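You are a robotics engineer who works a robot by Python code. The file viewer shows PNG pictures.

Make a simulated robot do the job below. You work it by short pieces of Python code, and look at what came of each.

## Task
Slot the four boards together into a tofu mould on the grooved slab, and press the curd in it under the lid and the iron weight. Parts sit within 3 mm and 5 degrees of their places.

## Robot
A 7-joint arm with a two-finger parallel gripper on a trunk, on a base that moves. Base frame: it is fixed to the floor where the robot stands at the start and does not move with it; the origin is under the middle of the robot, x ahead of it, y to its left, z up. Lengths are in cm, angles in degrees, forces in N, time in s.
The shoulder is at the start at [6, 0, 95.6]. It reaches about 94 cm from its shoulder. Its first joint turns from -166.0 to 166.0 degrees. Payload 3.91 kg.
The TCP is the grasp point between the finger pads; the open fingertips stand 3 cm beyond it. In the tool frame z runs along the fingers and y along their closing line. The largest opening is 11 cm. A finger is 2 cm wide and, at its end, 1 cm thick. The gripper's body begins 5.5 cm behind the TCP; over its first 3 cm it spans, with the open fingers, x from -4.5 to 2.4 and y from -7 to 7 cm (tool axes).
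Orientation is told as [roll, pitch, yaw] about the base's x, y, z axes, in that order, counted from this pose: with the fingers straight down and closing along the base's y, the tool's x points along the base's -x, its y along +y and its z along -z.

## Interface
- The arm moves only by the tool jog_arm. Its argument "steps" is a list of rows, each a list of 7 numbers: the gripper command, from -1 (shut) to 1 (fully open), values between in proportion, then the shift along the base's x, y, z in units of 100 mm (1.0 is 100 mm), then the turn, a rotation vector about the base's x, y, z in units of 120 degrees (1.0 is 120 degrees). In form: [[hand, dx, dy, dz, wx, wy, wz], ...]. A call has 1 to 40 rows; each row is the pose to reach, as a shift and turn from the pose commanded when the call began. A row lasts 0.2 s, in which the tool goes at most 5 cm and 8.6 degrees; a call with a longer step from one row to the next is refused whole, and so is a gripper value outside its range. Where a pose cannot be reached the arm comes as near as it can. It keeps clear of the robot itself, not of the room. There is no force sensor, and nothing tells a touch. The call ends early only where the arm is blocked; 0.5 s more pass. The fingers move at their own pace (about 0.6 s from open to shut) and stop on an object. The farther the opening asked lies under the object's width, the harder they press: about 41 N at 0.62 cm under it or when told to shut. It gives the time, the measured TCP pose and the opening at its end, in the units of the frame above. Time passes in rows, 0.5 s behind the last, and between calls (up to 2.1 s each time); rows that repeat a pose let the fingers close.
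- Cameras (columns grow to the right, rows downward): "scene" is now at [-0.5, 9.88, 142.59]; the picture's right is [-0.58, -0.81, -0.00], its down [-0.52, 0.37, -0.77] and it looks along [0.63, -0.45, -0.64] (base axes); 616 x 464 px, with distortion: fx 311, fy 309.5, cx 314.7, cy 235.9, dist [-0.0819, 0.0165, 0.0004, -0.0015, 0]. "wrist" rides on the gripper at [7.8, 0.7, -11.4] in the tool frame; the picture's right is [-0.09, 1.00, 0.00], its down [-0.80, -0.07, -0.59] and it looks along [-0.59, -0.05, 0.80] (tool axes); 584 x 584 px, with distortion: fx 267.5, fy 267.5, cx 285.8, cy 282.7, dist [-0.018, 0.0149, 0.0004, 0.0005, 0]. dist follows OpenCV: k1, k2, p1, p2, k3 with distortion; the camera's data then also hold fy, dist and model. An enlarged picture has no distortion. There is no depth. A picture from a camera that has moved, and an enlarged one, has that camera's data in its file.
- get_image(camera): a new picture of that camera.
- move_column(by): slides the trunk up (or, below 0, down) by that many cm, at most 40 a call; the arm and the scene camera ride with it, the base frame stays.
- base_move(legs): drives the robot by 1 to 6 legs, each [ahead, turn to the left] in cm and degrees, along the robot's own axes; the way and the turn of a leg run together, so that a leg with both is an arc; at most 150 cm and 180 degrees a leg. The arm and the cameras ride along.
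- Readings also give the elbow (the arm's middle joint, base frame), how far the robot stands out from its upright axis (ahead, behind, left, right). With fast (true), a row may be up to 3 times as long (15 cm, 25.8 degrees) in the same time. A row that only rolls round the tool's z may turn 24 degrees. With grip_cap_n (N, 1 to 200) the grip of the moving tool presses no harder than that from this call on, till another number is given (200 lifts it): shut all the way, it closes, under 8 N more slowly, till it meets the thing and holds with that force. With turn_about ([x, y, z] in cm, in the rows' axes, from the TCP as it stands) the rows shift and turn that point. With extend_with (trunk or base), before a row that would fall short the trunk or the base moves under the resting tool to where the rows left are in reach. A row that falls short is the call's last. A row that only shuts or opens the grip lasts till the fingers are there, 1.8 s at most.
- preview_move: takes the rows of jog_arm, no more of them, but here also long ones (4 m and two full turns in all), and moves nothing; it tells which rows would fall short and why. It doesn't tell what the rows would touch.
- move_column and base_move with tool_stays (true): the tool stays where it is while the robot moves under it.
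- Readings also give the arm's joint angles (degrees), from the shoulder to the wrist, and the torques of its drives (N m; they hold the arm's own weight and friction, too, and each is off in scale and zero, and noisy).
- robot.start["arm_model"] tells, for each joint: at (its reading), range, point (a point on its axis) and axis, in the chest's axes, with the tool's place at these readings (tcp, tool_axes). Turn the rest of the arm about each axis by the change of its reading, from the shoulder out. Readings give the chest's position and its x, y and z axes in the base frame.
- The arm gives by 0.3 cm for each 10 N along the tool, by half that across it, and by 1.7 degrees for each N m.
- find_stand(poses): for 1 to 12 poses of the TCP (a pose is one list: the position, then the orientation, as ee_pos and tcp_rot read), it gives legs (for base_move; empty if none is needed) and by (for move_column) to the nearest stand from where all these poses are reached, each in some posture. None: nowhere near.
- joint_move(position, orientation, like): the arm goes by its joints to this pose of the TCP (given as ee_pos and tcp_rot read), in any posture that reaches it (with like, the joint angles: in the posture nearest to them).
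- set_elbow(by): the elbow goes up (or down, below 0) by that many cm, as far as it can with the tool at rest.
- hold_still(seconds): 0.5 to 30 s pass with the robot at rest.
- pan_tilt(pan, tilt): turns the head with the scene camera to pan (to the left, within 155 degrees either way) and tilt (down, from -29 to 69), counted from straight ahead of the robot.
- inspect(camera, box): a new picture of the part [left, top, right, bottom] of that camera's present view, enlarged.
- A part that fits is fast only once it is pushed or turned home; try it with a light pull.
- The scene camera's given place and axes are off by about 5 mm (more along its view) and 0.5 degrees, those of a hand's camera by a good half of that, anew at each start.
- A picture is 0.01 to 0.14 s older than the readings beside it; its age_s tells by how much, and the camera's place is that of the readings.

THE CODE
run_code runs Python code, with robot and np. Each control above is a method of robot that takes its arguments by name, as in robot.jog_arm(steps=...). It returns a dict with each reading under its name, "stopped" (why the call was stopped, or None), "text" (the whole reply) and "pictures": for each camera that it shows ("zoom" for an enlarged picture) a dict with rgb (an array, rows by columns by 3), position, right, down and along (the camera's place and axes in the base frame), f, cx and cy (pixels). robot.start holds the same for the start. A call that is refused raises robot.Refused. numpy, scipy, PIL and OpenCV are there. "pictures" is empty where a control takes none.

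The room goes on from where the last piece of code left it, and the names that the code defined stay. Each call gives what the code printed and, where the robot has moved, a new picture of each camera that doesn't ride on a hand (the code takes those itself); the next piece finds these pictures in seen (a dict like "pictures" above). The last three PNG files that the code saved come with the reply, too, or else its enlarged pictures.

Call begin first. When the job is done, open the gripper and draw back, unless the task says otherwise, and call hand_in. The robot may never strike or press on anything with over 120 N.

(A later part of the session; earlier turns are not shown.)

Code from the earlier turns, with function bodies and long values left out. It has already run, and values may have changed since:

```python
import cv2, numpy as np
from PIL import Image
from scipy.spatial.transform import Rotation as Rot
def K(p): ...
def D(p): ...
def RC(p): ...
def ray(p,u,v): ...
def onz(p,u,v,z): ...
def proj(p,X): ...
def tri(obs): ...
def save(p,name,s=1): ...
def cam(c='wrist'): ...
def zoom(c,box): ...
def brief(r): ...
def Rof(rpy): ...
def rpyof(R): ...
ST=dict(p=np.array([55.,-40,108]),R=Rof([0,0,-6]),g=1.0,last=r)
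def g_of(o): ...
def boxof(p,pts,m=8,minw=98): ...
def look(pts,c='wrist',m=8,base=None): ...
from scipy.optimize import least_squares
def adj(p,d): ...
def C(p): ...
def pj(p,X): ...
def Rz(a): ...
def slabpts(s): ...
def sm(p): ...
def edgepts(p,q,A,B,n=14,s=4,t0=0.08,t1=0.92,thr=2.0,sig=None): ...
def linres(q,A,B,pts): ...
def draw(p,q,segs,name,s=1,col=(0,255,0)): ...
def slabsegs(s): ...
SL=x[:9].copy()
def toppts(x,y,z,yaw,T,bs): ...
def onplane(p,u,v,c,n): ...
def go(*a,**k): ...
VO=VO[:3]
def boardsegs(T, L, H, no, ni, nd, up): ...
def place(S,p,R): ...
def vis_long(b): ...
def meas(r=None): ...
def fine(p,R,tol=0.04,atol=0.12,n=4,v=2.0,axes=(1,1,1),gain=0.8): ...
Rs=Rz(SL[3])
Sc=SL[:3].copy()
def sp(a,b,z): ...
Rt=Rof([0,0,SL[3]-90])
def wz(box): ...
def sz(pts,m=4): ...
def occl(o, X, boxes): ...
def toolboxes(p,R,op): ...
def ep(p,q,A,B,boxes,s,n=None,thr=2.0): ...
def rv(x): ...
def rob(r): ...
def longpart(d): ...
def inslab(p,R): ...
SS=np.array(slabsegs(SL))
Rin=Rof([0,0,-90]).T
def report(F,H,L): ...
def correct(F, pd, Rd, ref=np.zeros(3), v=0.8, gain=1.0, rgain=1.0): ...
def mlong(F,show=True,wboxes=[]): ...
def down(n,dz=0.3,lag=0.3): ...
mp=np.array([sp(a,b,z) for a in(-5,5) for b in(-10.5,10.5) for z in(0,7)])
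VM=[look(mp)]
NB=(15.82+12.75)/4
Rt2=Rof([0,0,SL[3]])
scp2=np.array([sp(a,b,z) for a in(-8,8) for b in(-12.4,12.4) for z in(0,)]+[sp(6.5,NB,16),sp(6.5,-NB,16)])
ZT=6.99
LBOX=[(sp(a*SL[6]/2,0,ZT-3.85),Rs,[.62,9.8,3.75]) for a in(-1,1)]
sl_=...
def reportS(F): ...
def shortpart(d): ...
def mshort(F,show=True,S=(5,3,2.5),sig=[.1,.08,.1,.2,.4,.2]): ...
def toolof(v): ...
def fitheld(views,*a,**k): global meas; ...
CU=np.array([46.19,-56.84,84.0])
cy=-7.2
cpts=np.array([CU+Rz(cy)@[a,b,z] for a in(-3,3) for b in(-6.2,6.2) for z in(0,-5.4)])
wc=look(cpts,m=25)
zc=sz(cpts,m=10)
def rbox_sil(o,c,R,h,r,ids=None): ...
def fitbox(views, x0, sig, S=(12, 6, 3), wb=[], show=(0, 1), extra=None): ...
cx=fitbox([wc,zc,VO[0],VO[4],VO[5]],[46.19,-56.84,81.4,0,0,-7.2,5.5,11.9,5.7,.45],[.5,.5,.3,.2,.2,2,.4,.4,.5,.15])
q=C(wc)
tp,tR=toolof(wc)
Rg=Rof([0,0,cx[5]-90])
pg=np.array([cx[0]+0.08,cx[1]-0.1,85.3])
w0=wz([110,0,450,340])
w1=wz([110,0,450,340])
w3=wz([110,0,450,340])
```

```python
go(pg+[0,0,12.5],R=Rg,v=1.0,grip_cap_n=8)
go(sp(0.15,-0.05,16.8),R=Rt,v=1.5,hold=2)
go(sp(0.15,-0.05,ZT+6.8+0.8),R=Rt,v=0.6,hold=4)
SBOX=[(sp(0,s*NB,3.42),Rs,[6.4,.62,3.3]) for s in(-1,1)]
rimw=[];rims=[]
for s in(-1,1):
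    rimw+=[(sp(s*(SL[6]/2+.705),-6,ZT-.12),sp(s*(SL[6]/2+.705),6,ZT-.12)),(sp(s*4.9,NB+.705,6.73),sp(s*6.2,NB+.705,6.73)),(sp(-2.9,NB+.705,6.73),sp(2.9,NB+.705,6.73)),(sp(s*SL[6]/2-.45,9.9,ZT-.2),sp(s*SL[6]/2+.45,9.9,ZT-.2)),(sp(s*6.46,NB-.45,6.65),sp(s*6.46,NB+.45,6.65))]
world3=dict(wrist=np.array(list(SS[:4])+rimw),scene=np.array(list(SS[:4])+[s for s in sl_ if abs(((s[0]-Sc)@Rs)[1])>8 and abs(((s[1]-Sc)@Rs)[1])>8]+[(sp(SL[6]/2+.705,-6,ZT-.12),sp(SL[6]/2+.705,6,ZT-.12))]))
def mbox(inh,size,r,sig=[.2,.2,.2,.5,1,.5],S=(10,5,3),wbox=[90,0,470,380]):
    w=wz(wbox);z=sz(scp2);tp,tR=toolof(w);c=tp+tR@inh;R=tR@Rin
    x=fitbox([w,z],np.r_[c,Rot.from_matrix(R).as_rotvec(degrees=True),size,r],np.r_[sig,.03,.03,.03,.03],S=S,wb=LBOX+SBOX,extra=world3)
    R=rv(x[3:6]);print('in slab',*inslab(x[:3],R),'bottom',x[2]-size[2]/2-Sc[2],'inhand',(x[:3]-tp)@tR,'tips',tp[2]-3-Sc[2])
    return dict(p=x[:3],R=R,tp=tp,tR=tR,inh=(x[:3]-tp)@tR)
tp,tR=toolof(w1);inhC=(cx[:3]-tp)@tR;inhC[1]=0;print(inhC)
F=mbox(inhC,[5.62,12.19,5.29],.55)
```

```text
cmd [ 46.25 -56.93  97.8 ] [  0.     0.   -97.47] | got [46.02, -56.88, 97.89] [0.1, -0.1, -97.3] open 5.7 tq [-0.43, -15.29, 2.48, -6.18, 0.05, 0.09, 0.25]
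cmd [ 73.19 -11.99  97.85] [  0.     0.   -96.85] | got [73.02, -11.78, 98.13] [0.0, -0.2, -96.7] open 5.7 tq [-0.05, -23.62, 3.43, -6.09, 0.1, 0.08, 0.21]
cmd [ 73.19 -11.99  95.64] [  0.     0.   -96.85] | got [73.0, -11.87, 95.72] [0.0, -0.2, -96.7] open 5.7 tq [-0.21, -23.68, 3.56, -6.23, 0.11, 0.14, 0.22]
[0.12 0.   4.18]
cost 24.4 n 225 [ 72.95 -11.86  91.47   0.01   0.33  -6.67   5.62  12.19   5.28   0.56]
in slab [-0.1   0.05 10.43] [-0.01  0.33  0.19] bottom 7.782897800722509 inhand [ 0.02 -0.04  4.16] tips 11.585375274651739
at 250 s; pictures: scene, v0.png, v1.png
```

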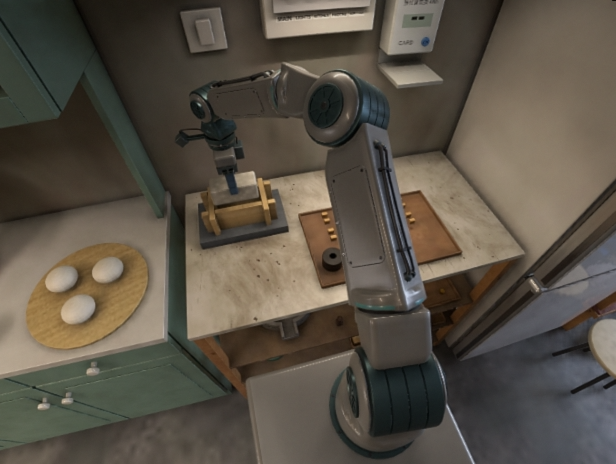

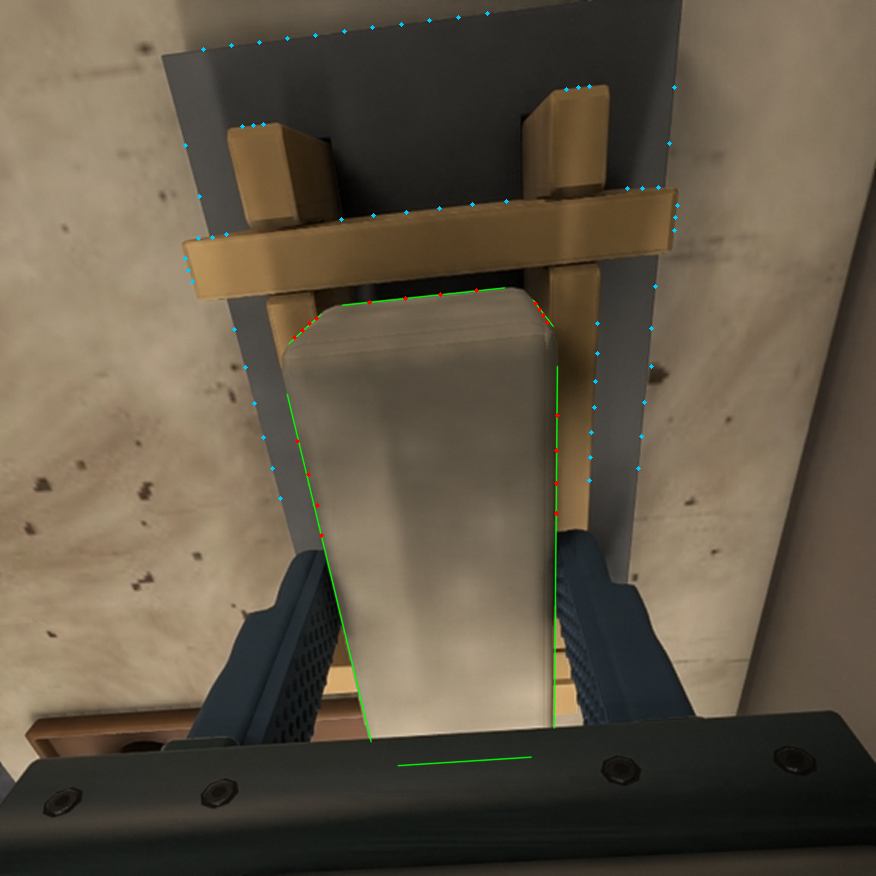

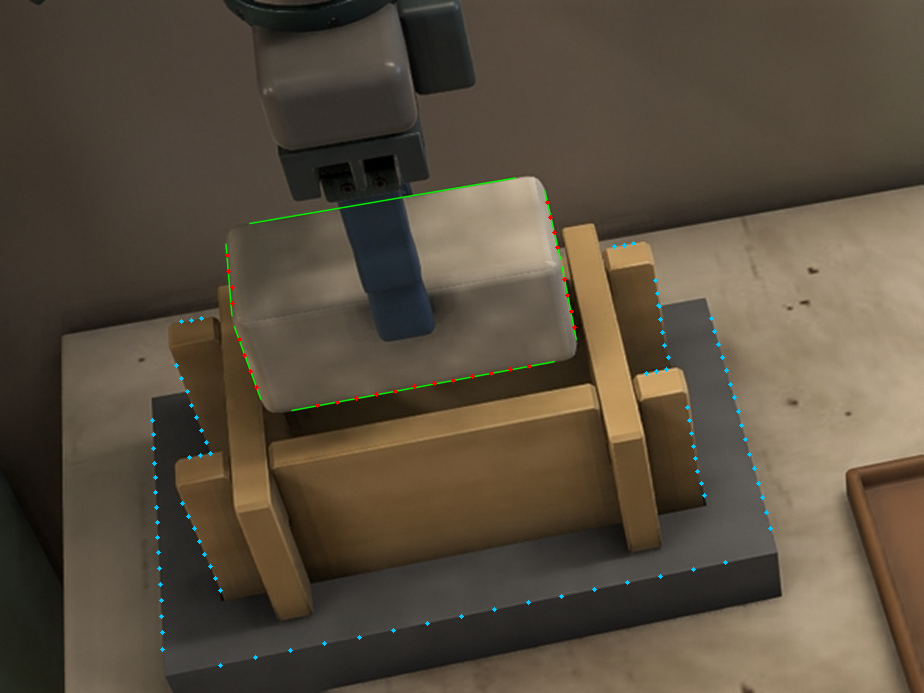

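```python
go(ST['p']+Rs@[0.1,-0.04,-0.4],v=0.4,hold=1)
down(7,0.5,lag=0.3)
F=mbox(F['inh'],[5.62,12.19,5.29],.55,sig=[.15,.15,.15,.4,.4,.4],S=(6,4,3))
```

```text
cmd [ 73.28 -12.04  95.24] [  0.     0.   -96.85] | got [73.05, -11.97, 95.43] [0.0, -0.2, -96.7] open 5.7 tq [-0.43, -23.21, 3.5, -6.3, 0.08, 0.07, 0.22]
z 94.78 lag 0.04 [-0.08  0.17] [0.0, -0.2, -96.7] [-0.22, -23.89, 3.64, -6.02, 0.12, 0.23, 0.21]
z 94.27 lag 0.03 [-0.25  0.1 ] [0.1, -0.2, -96.8] [-0.08, -23.88, 3.52, -5.98, 0.07, 0.05, 0.23]
z 93.76 lag 0.02 [-0.18  0.06] [-0.1, -0.2, -96.7] [-0.19, -23.68, 3.42, -5.88, 0.05, 0.01, 0.24]
z 93.24 lag 0.00 [-0.17  0.06] [0.1, -0.2, -96.9] [-0.23, -24.0, 3.58, -6.0, 0.1, 0.24, 0.2]
z 92.79 lag 0.05 [-0.11  0.09] [0.0, -0.3, -96.8] [-0.46, -24.02, 3.55, -6.18, 0.13, 0.24, 0.2]
z 92.34 lag 0.10 [-0.17  0.16] [0.0, -0.3, -96.8] [-0.21, -24.1, 3.55, -6.09, 0.1, 0.13, 0.2]
z 91.86 lag 0.12 [-0.19  0.19] [0.0, -0.3, -96.8] [-0.07, -24.17, 3.59, -5.98, 0.09, 0.16, 0.22]
cost 29.0 n 212 [ 73.04 -11.86  87.68  -0.37   0.03  -6.95   5.62  12.18   5.29   0.55]
in slab [-0.02  0.06  6.63] [-0.37  0.01 -0.1 ] bottom 3.9866621988194595 inhand [-0.01 -0.11  4.21] tips 7.8395549397648665
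at 256 s; pictures: scene, v0.png, v1.png
```

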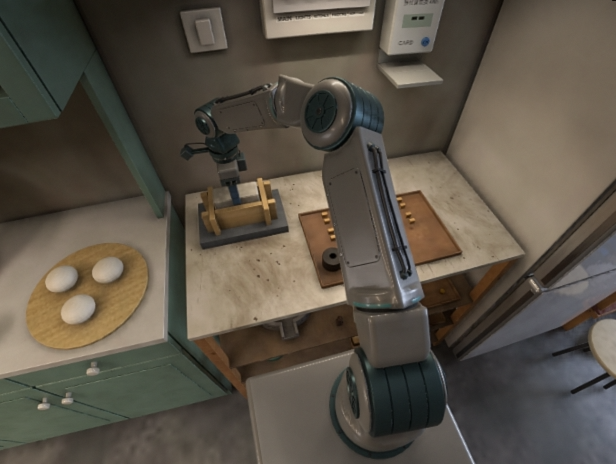

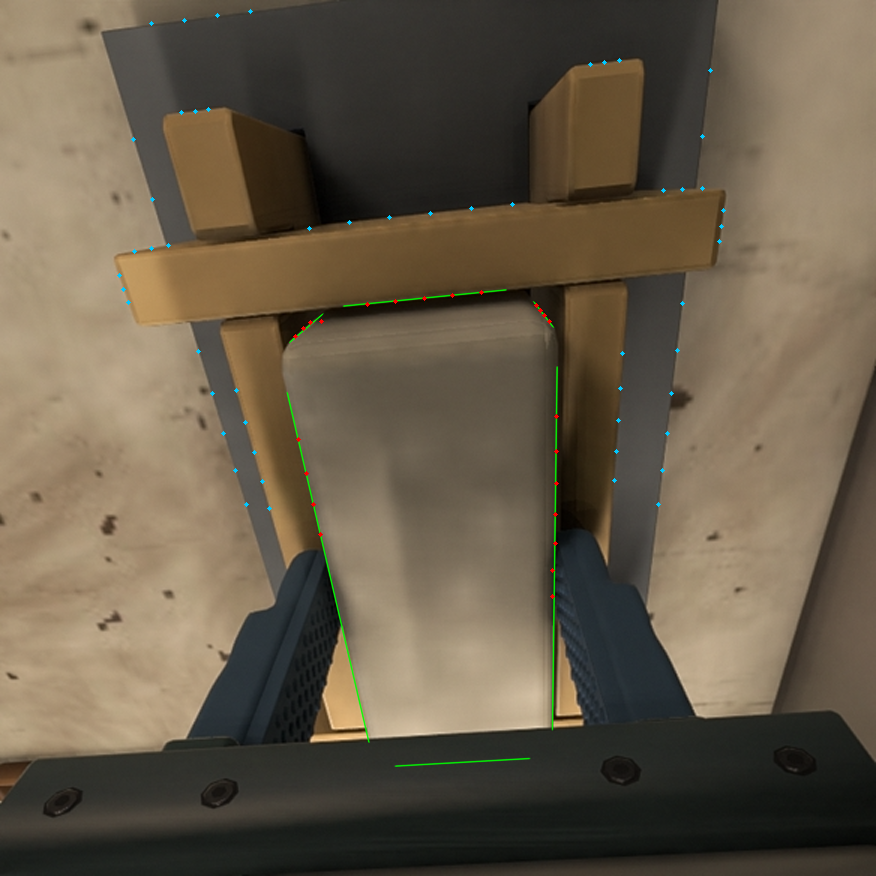

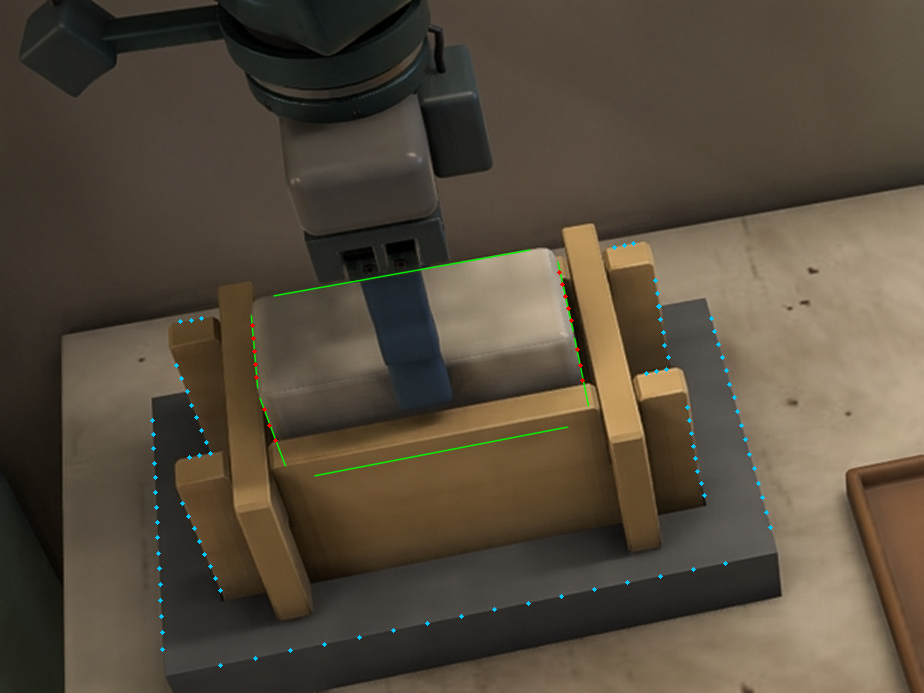

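```python
down(2,0.35,lag=0.25)
ims=[]
for cap in (5,4,3.2,2.6,2.1,1.7,1.3,1.0):
    r=go(hold=4,grip_cap_n=cap,quiet=True);z=sz(scp2);ims.append(z['rgb'][120:380,130:430]);print(cap,r['opening'],r['ee_pos'],r['joint torques'])
    if r['opening']<5.3:break
go(g=g_of(6.5),hold=3,grip_cap_n=20)
while len(ims)%4: ims.append(ims[-1]*0)
save(np.concatenate([np.concatenate(ims[i:i+4],1) for i in range(0,len(ims),4)],0),'a.png')
go(ST['p']+[0,0,6],v=1.5,hold=2)
save(wz([90,0,470,380]),'b.png',1.4)
```

```text
z 91.58 lag 0.19 [-0.13  0.12] [0.0, -0.3, -96.8] [-0.19, -24.1, 3.6, -6.02, 0.1, 0.23, 0.22]
z 91.17 lag 0.13 [-0.15  0.14] [0.0, -0.3, -96.8] [-0.15, -24.31, 3.64, -5.83, 0.12, 0.17, 0.22]
5 5.68 [73.39, -11.88, 91.13] [-0.23, -24.0, 3.53, -5.87, 0.12, 0.15, 0.22]
4 5.68 [73.39, -11.87, 91.13] [-0.19, -23.9, 3.54, -5.91, 0.09, 0.12, 0.21]
3.2 5.68 [73.39, -11.88, 91.13] [-0.25, -23.92, 3.56, -5.89, 0.08, 0.15, 0.22]
2.6 5.68 [73.39, -11.88, 91.13] [-0.22, -23.89, 3.52, -5.87, 0.1, 0.14, 0.21]
2.1 5.68 [73.39, -11.87, 91.13] [-0.22, -23.98, 3.49, -5.99, 0.07, 0.14, 0.22]
1.7 5.68 [73.39, -11.88, 91.13] [-0.24, -23.96, 3.53, -5.95, 0.1, 0.16, 0.21]
1.3 5.68 [73.39, -11.88, 91.13] [-0.22, -23.88, 3.56, -5.96, 0.09, 0.17, 0.22]
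1.0 5.68 [73.42, -11.86, 91.18] [-0.22, -23.92, 3.52, -5.93, 0.1, 0.15, 0.22]
cmd [ 73.28 -12.04  91.04] [  0.     0.   -96.85] | got [73.19, -11.91, 91.1] [0.0, -0.3, -96.8] open 6.49 tq [-0.23, -21.69, 3.06, -5.13, 0.08, 0.14, 0.23]
cmd [ 73.28 -12.04  97.04] [  0.     0.   -96.85] | got [73.16, -11.88, 97.11] [0.0, -0.3, -96.8] open 6.49 tq [-0.39, -20.83, 2.85, -5.55, 0.05, 0.16, 0.21]
at 268 s; pictures: scene, a.png, b.png
```

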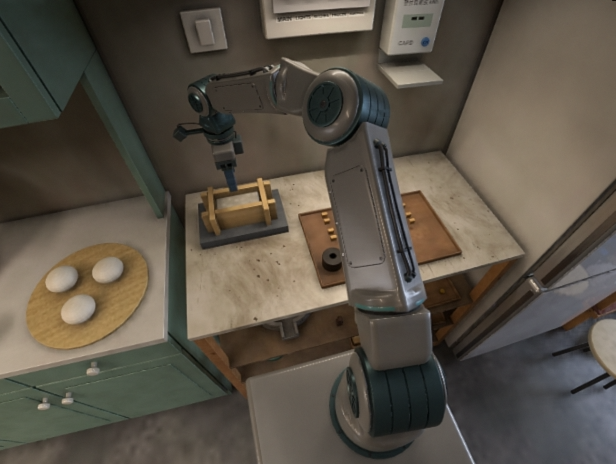

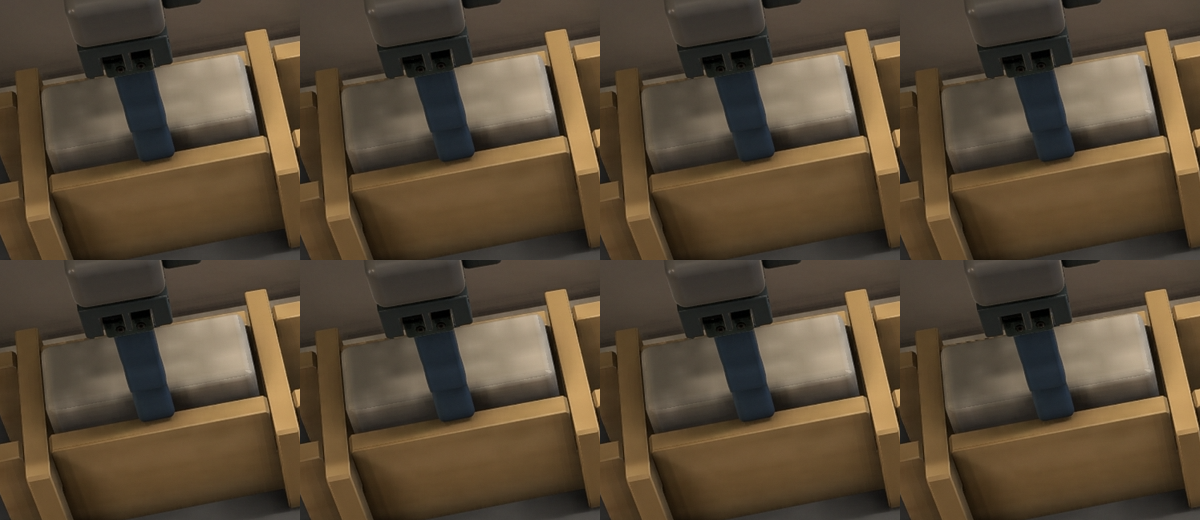

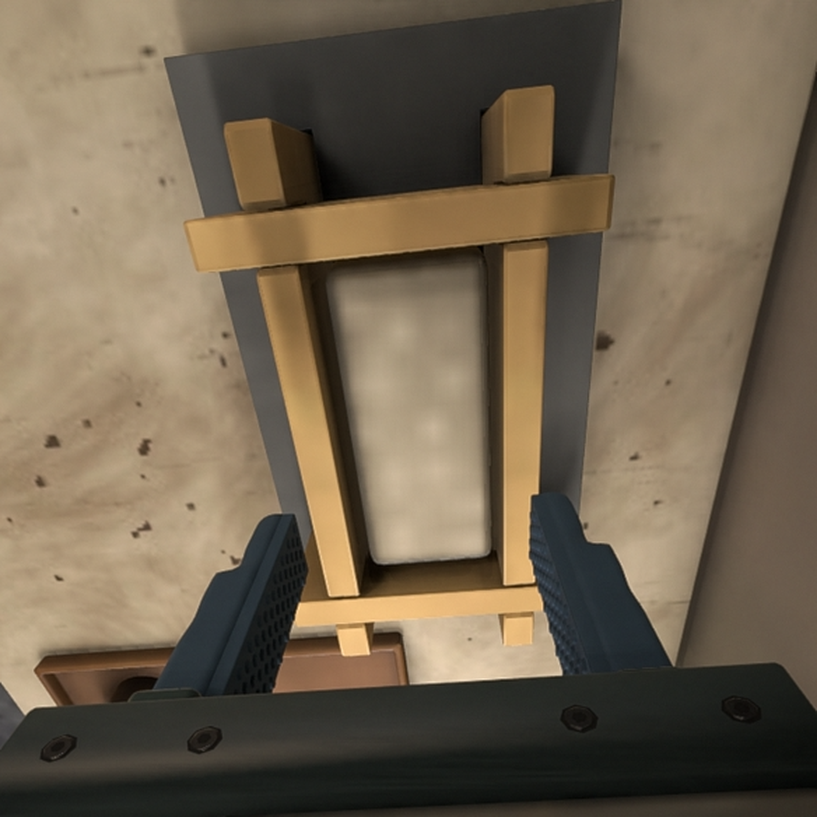

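```python
VC=[]
go(sp(0,-4,15),R=Rt,g=1,hold=3,quiet=True);VC.append(look(mp))
go(sp(5,0,15),R=Rt2,hold=3,quiet=True);VC.append(look(mp))
go(sp(0,4,15),[0,0,SL[3]+80],hold=3,quiet=True);VC.append(look(mp))
for i,v in enumerate(VC):
    q=C(v);draw(v,q,list(SS[:4])+list(rbox_sil(q['position'],sp(0,0,2.645),Rs,np.array([5.62,12.19,5.29])/2,.55)[0]),'c%d.png'%i,s=1.5)
```

```text
at 276 s; pictures: scene, c0.png, c1.png, c2.png
```

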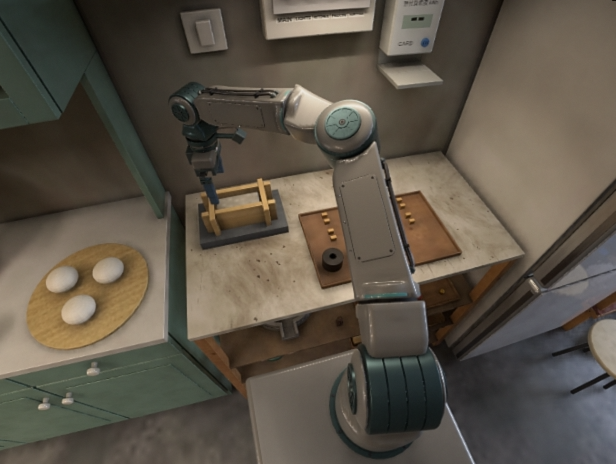

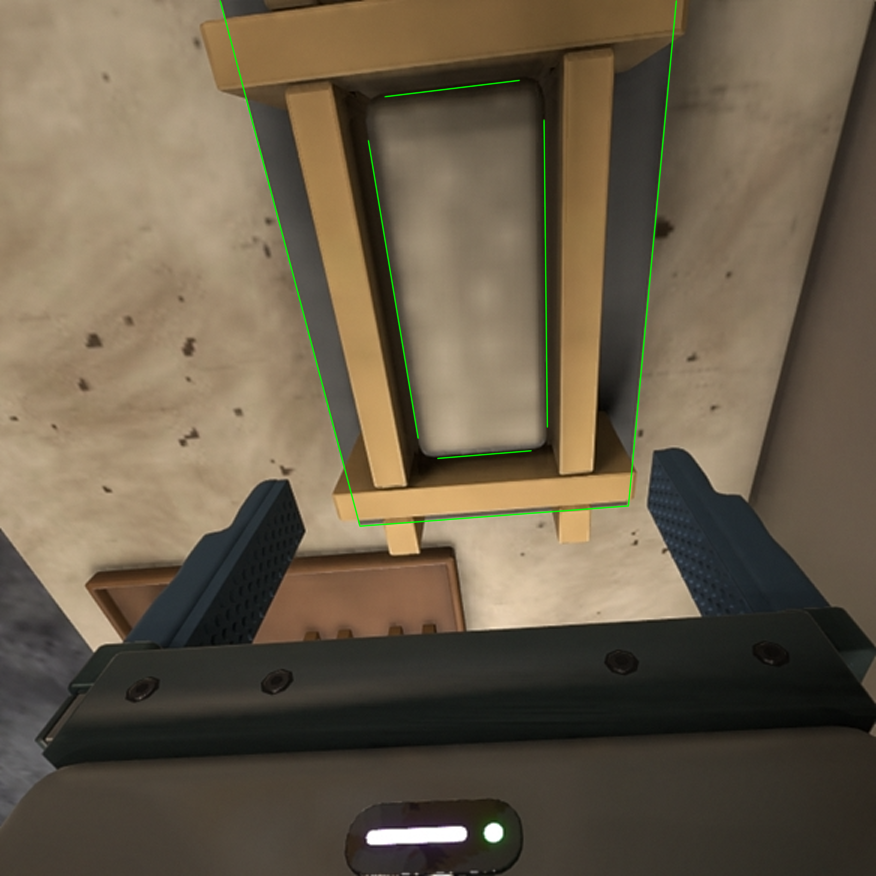

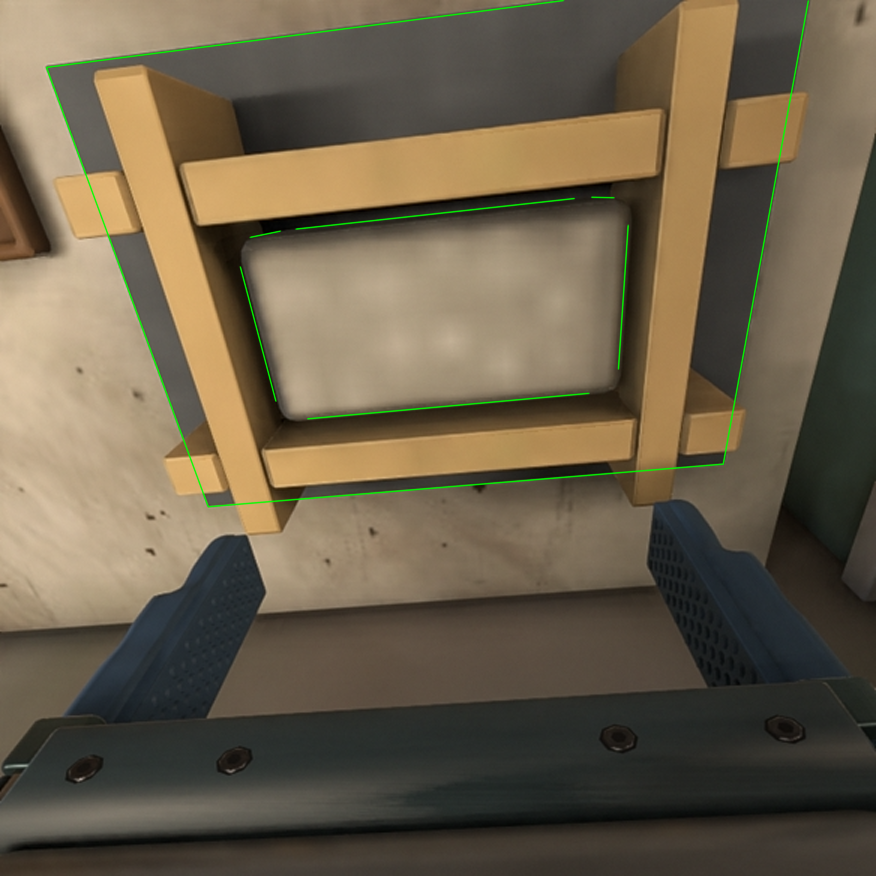

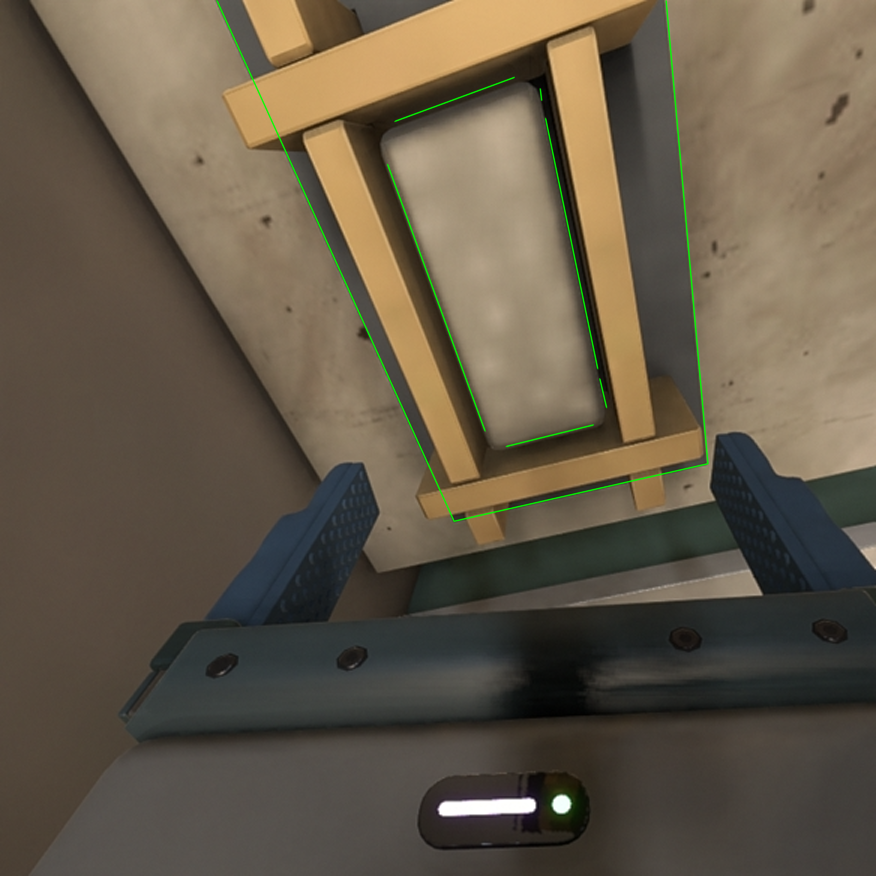

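```python
go(sp(0,0,18),R=Rt2,quiet=True)
go([46.4,-41.07,99],[0,0,-107],g=g_of(4.0))
go([46.45,-41.15,90.5],[0,0,-107],v=2,hold=3)
lpts=np.array([np.array([46.37,-41.07,80.1])+Rz(-17)@[a,b,z] for a in(-3,3) for b in(-6.2,6.2) for z in(-1.5,3)])
wl1=look(lpts,m=25);zl1=sz(np.r_[lpts,[[48,-27,79]]],m=8)
lx=fitbox([wl1,zl1,VO[1],VO[2],VO[3]],[46.37,-41.07,79.4,0,0,-17,5.9,12.4,1.45,.12],[.5,.5,.3,.2,.2,2,.3,.3,.3,.05],S=(8,4,3))
```

```text
cmd [ 46.4  -41.07  99.  ] [   0.    0. -107.] | got [46.38, -41.07, 99.01] [0.3, 0.0, -107.2] open 4.02 tq [0.21, -9.12, 0.79, -5.23, 0.14, 0.05, 0.19]
cmd [ 46.45 -41.15  90.5 ] [   0.    0. -107.] | got [46.43, -41.23, 90.59] [0.1, 0.0, -107.2] open 4.02 tq [0.05, -12.35, 1.54, -4.33, 0.14, 0.22, 0.18]
cost 31.3 n 228 [ 46.38 -41.07  79.79   0.05  -0.09 -17.26   5.77  12.2    1.37   0.05]
at 284 s; pictures: scene, v0.png, v1.png
```

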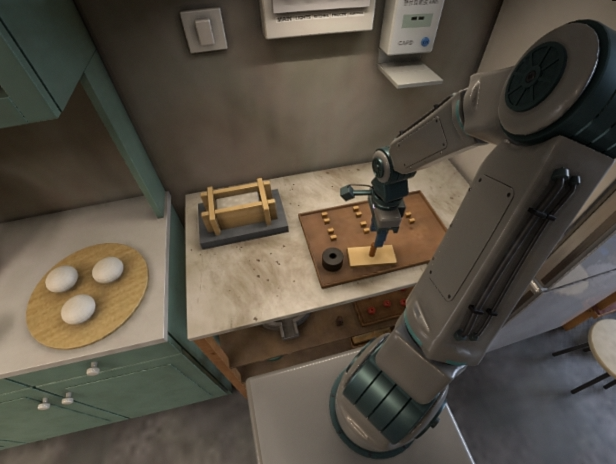

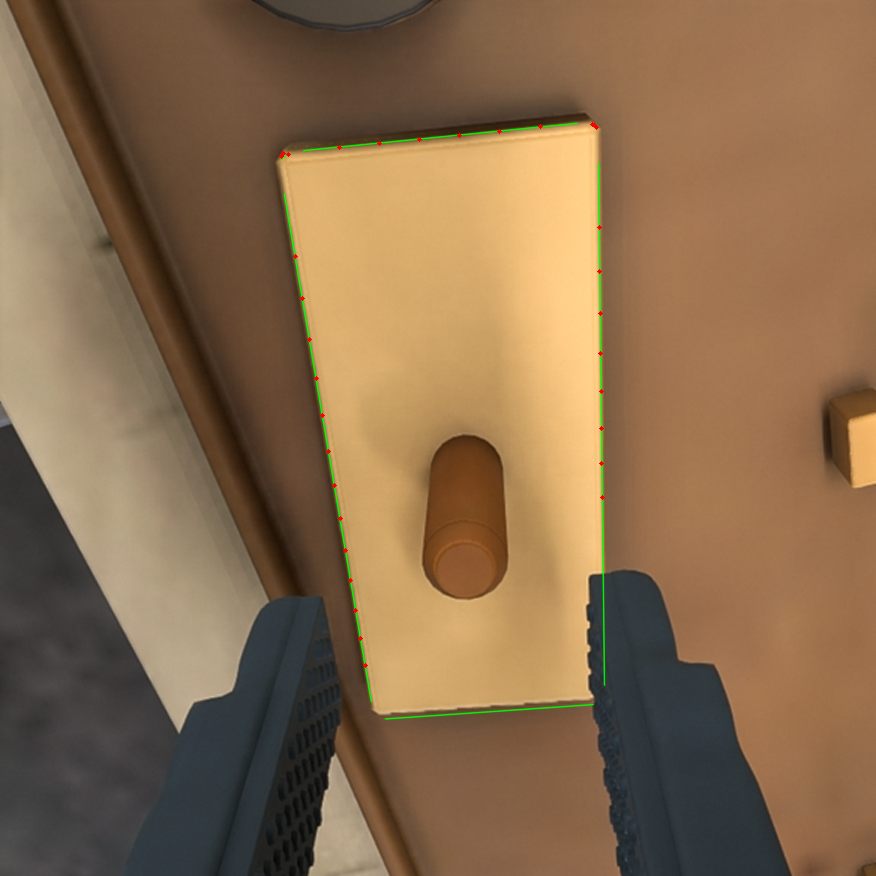

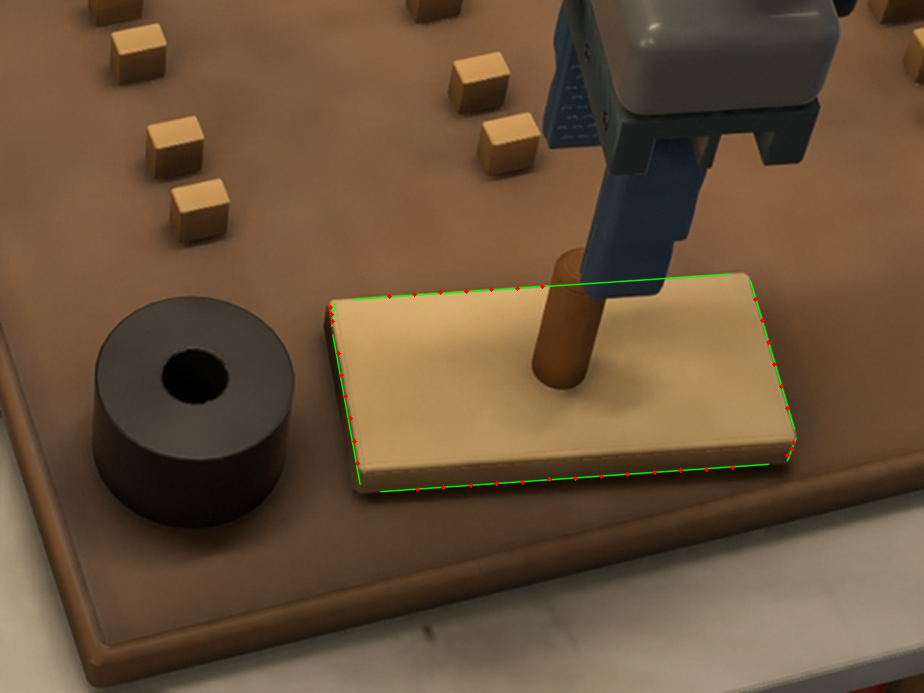

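```python
Rg=Rof([0,0,lx[5]-90]);pg=np.array([46.38+0.08,-41.06-0.05,84.0])
go(pg+[0,0,2.5],R=Rg,v=1.5,quiet=True);go(pg,R=Rg,v=0.8,hold=3)
go(g=-1,hold=5,grip_cap_n=10);go(g=-1,hold=3,grip_cap_n=35)
w1=wz([90,0,470,380]);tp,tR=toolof(w1);inhL=(np.array([46.38,-41.06,80.25])-tp)@tR;print(inhL)
go(pg+[0,0,2],R=Rg,v=0.5);go(pg+[0,0,13],R=Rg,v=1.5)
go(sp(0.15,-0.05,16),R=Rt,v=2,hold=2)
go(sp(0.15,-0.05,ZT+5.4+1.0),R=Rt,v=0.8,hold=4)
def lidpart(d):
    W_,L,H=d;a=W_/2;b=L/2;c=0.1
    Wr=[((-a,-2,-c),(-a,b-.3,-c)),((a,-2,-c),(a,b-.3,-c)),((-a+.3,b,-c),(a-.3,b,-c))]
    Sg=[((a,-b+.3,-c),(a,b-.3,-c)),((-a,-b+.3,-H+c),(-a,b-.3,-H+c)),((-a+.3,b,-c),(a-.3,b,-c)),((-a+.3,-b,-c),(a-.3,-b,-c))]
    return dict(wrist=np.array(Wr,float),scene=np.array(Sg,float),box=(np.array([0,0,-H/2]),[a,b,H/2]))
def mlid(inh,sig=[.2,.1,.2,.7,.7,1.0],S=(8,4,2.5)):
    w=wz([90,0,470,380]);z=sz(scp2)
    F=fitheld([w,z],lidpart,inh,sig,world3,wboxes=LBOX+SBOX,dims=[5.85,12.35,1.5],dsig=[.08,.08,.15],S=S);print('top',*inslab(F['p'],F['R']));return F
F=mlid((inhL*[1,0,1],Rin))
```

```text
cmd [ 46.46 -41.11  84.  ] [   0.      0.   -107.26] | got [46.52, -41.0, 84.28] [0.1, 0.0, -107.2] open 4.02 tq [-0.16, -13.96, 1.55, -3.44, 0.09, 0.19, 0.21]
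cmd [ 46.46 -41.11  84.  ] [   0.      0.   -107.26] | got [46.53, -41.01, 84.24] [0.1, 0.0, -107.2] open 1.54 tq [-0.3, -14.04, 1.52, -3.51, 0.1, 0.04, 0.23]
cmd [ 46.46 -41.11  84.  ] [   0.      0.   -107.26] | got [46.53, -41.01, 84.24] [0.0, 0.0, -107.2] open 1.5 tq [-0.18, -13.99, 1.51, -3.38, 0.08, 0.11, 0.23]
[-0.09  0.2   3.89]
cmd [ 46.46 -41.11  86.  ] [   0.      0.   -107.26] | got [46.36, -41.04, 86.15] [0.1, 0.0, -107.2] open 1.5 tq [-0.2, -13.86, 1.69, -3.97, 0.12, 0.24, 0.21]
cmd [ 46.46 -41.11  97.  ] [   0.      0.   -107.26] | got [46.43, -41.14, 97.14] [0.1, 0.0, -107.2] open 1.5 tq [-0.22, -9.78, 1.23, -5.05, 0.09, 0.05, 0.21]
cmd [ 73.19 -11.99  97.05] [  0.     0.   -96.85] | got [72.89, -11.84, 97.09] [0.0, 0.0, -97.0] open 1.5 tq [-0.01, -21.83, 3.21, -5.33, 0.13, 0.03, 0.21]
cmd [ 73.19 -11.99  94.44] [  0.     0.   -96.85] | got [73.02, -11.87, 94.54] [0.0, 0.0, -97.0] open 1.5 tq [-0.22, -21.97, 3.13, -5.44, 0.1, 0.17, 0.22]
cost 33.2 n 242 tool err [-0.1   0.06 -0.   -0.02  0.13  0.02] inhand [-0.17  0.01  4.13] [0.41 0.33 0.  ] dims [ 5.82 12.41  1.49]
top [-0.1  -0.11  9.37] [ 0.36  0.56 -0.03]
at 300 s; pictures: scene, v0.png, v1.png
```

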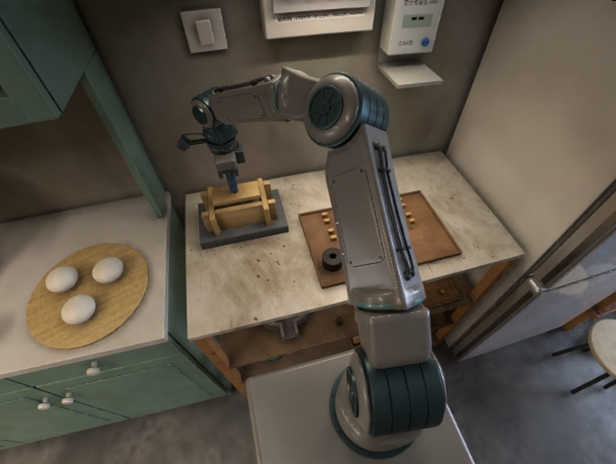

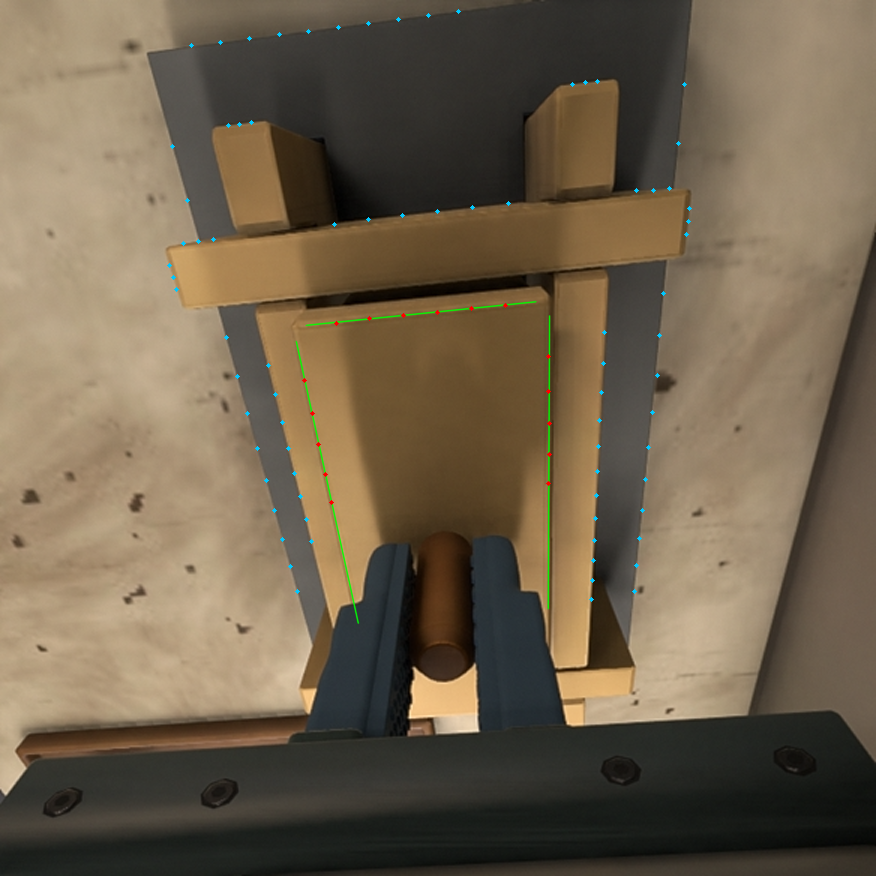

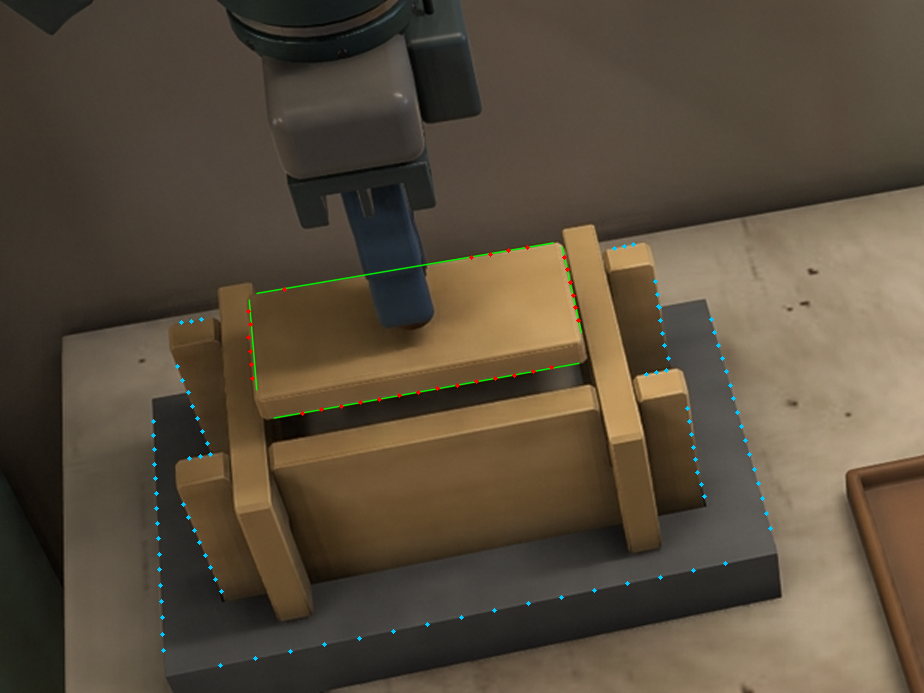

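```python
go(ST['p']+Rs@[0.11,0.1,-0.6],v=0.3,hold=3)
F=mlid(F['inh'],S=(5,3,2.5))
e=inslab(F['p'],F['R'])[0]
if np.abs(e[:2]).max()<0.13:
    down(9,0.28,lag=0.25)
    F=mlid(F['inh'],S=(4,3,2.5))
```

```text
cmd [ 73.31 -11.9   93.84] [  0.     0.   -96.85] | got [73.34, -11.84, 94.01] [0.0, -0.1, -97.0] open 1.5 tq [-0.22, -22.16, 3.21, -5.4, 0.1, 0.11, 0.22]
cost 37.2 n 242 tool err [-0.07  0.02 -0.02 -0.05  0.19 -0.04] inhand [-0.16  0.02  4.13] [ 0.2   0.09 -0.07] dims [ 5.82 12.38  1.5 ]
top [ 0.11 -0.    8.85] [0.44 0.73 0.05]
z 93.62 lag 0.06 [-0.01  0.14] [0.0, -0.1, -97.0] [-0.37, -22.08, 3.05, -5.24, 0.05, 0.05, 0.24]
z 93.53 lag 0.25 [-0.11  0.04] [0.0, 0.0, -97.0] [-0.27, -21.59, 3.1, -5.21, 0.1, 0.08, 0.22]
z 92.97 lag -0.03 [-0.   0.2] [0.0, 0.0, -97.0] [-0.38, -22.17, 3.14, -5.18, 0.03, 0.05, 0.24]
z 92.77 lag 0.05 [-0.17  0.05] [0.0, 0.0, -97.0] [-0.18, -21.73, 3.14, -5.2, 0.06, 0.11, 0.24]
z 92.54 lag 0.10 [-0.12  0.08] [0.0, -0.1, -97.0] [-0.43, -21.89, 3.07, -5.17, 0.05, 0.05, 0.24]
z 92.19 lag 0.03 [-0.21  0.19] [0.0, -0.1, -96.9] [-0.29, -22.03, 3.15, -5.28, 0.04, 0.06, 0.23]
z 92.02 lag 0.14 [-0.21  0.18] [0.0, -0.1, -96.9] [-0.52, -21.67, 3.08, -5.42, 0.03, 0.02, 0.23]
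z 91.99 lag 0.39 [-0.14  0.09] [0.0, -0.1, -97.0] [-0.55, -19.63, 2.45, -4.85, -0.04, 0.12, 0.26]
z 91.99 lag 0.67 [-0.14  0.09] [0.0, -0.1, -97.0] [-0.42, -17.53, 2.18, -3.82, 0.18, -0.14, 0.2]
cost 21.3 n 212 tool err [-0.05  0.03  0.04 -0.13  0.17  0.04] inhand [-0.14  0.01  4.15] [-0.18 -0.32  0.14] dims [ 5.83 12.41  1.5 ]
top [-0.04  0.05  6.77] [ 0.02  0.47 -0.07]
at 306 s; pictures: scene, v0.png, v1.png
```

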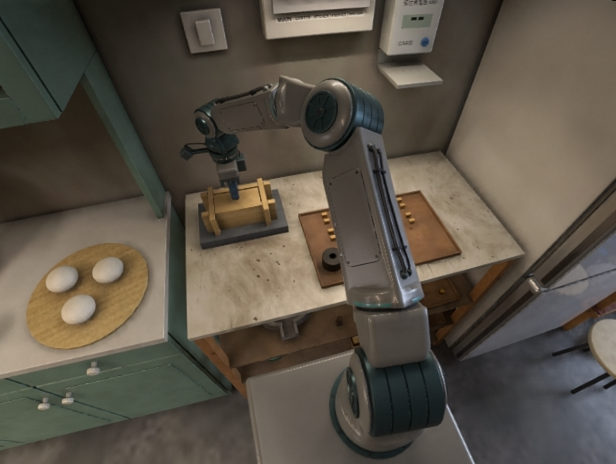

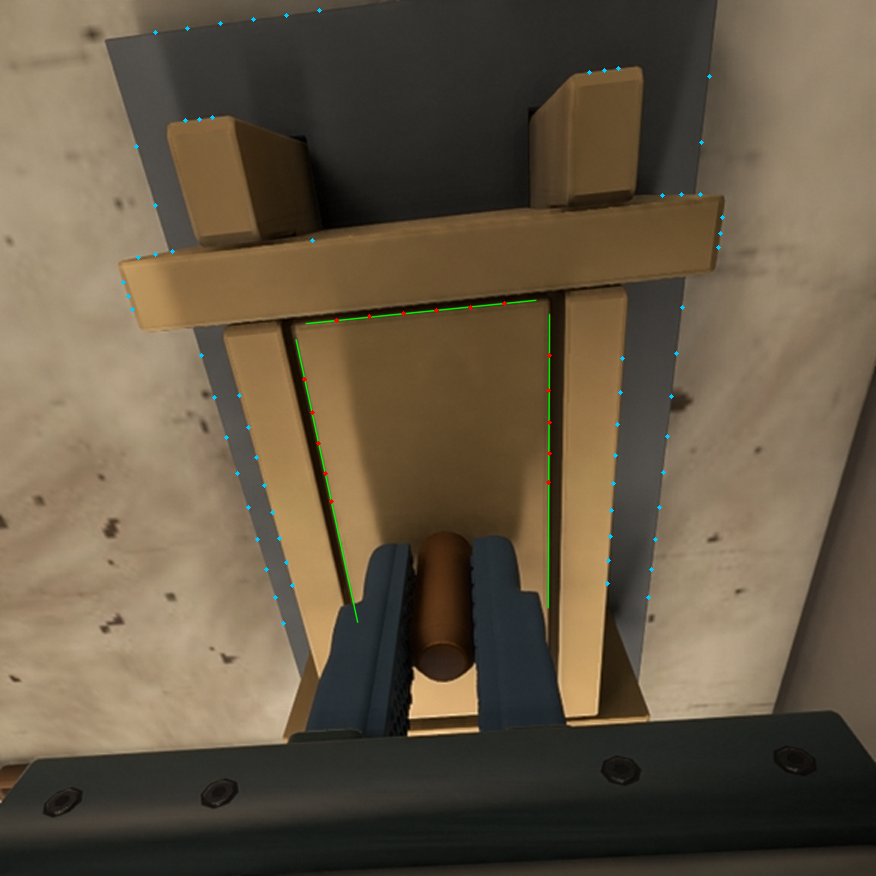

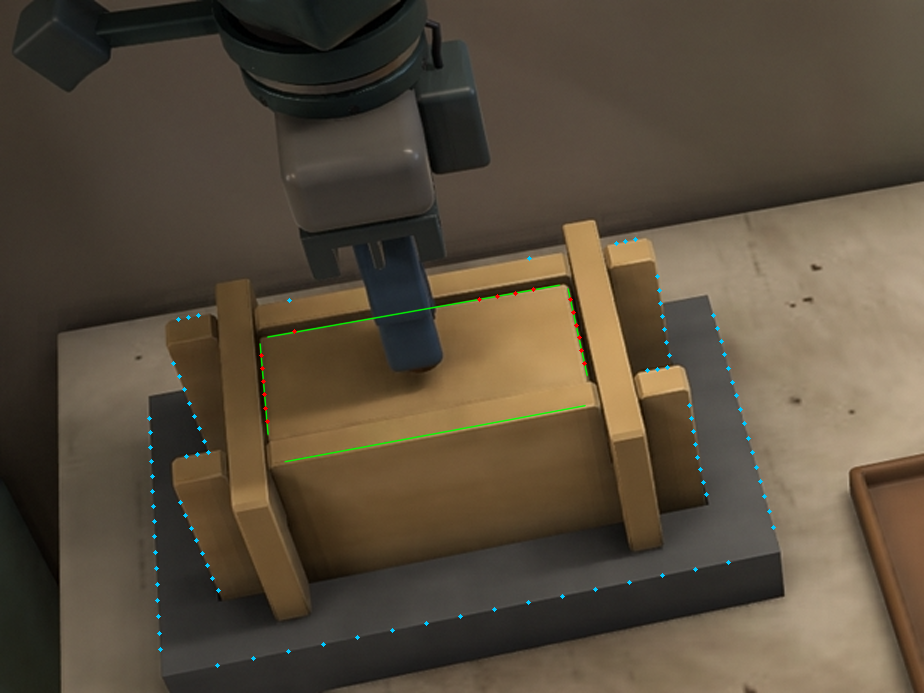

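```python
go(ST['p']+[0,0,0.55],hold=2,quiet=True)
go(g=g_of(2.6),hold=3,quiet=True);go(g=g_of(7.0),hold=2)
go(ST['p']+[0,0,6],v=1.5,hold=3);VP=[wz([90,0,470,380])];VP.append(sz(scp2))
save(VP[0],'p0.png',1.5)
go(sp(0,0,19),R=Rt,quiet=True)
WT=np.array([48.61,-30.66,82.5])
go([WT[0],WT[1],99],R=Rt);go([WT[0]+.08,WT[1]-.05,89],R=Rt,v=2,hold=3)
wpts=np.array([WT+[a,b,z] for a in(-3,3) for b in(-3,3) for z in(0,-4)])
ww=look(wpts,m=40);save(ww,'a.png',1.5);zw=sz(wpts);save(zw,'b.png')
```

```text
cmd [ 73.31 -11.9   91.87] [  0.     0.   -96.85] | got [73.35, -11.64, 91.88] [0.0, -0.1, -97.0] open 7.06 tq [-0.22, -21.84, 3.01, -5.15, 0.09, 0.14, 0.22]
cmd [ 73.31 -11.9   97.87] [  0.     0.   -96.85] | got [73.12, -11.83, 98.06] [0.0, -0.1, -97.0] open 7.06 tq [-0.33, -20.59, 2.87, -5.53, 0.09, 0.16, 0.22]
cmd [ 48.61 -30.66  99.  ] [  0.     0.   -96.85] | got [48.4, -30.48, 99.0] [0.1, 0.0, -96.9] open 7.06 tq [-0.48, -7.16, 0.69, -5.48, 0.02, 0.25, 0.23]
cmd [ 48.69 -30.71  89.  ] [  0.     0.   -96.85] | got [48.53, -30.71, 88.83] [0.0, -0.1, -97.0] open 7.06 tq [-0.04, -12.16, 1.61, -3.95, 0.16, 0.16, 0.2]
at 316 s; pictures: scene, p0.png, a.png, b.png
```

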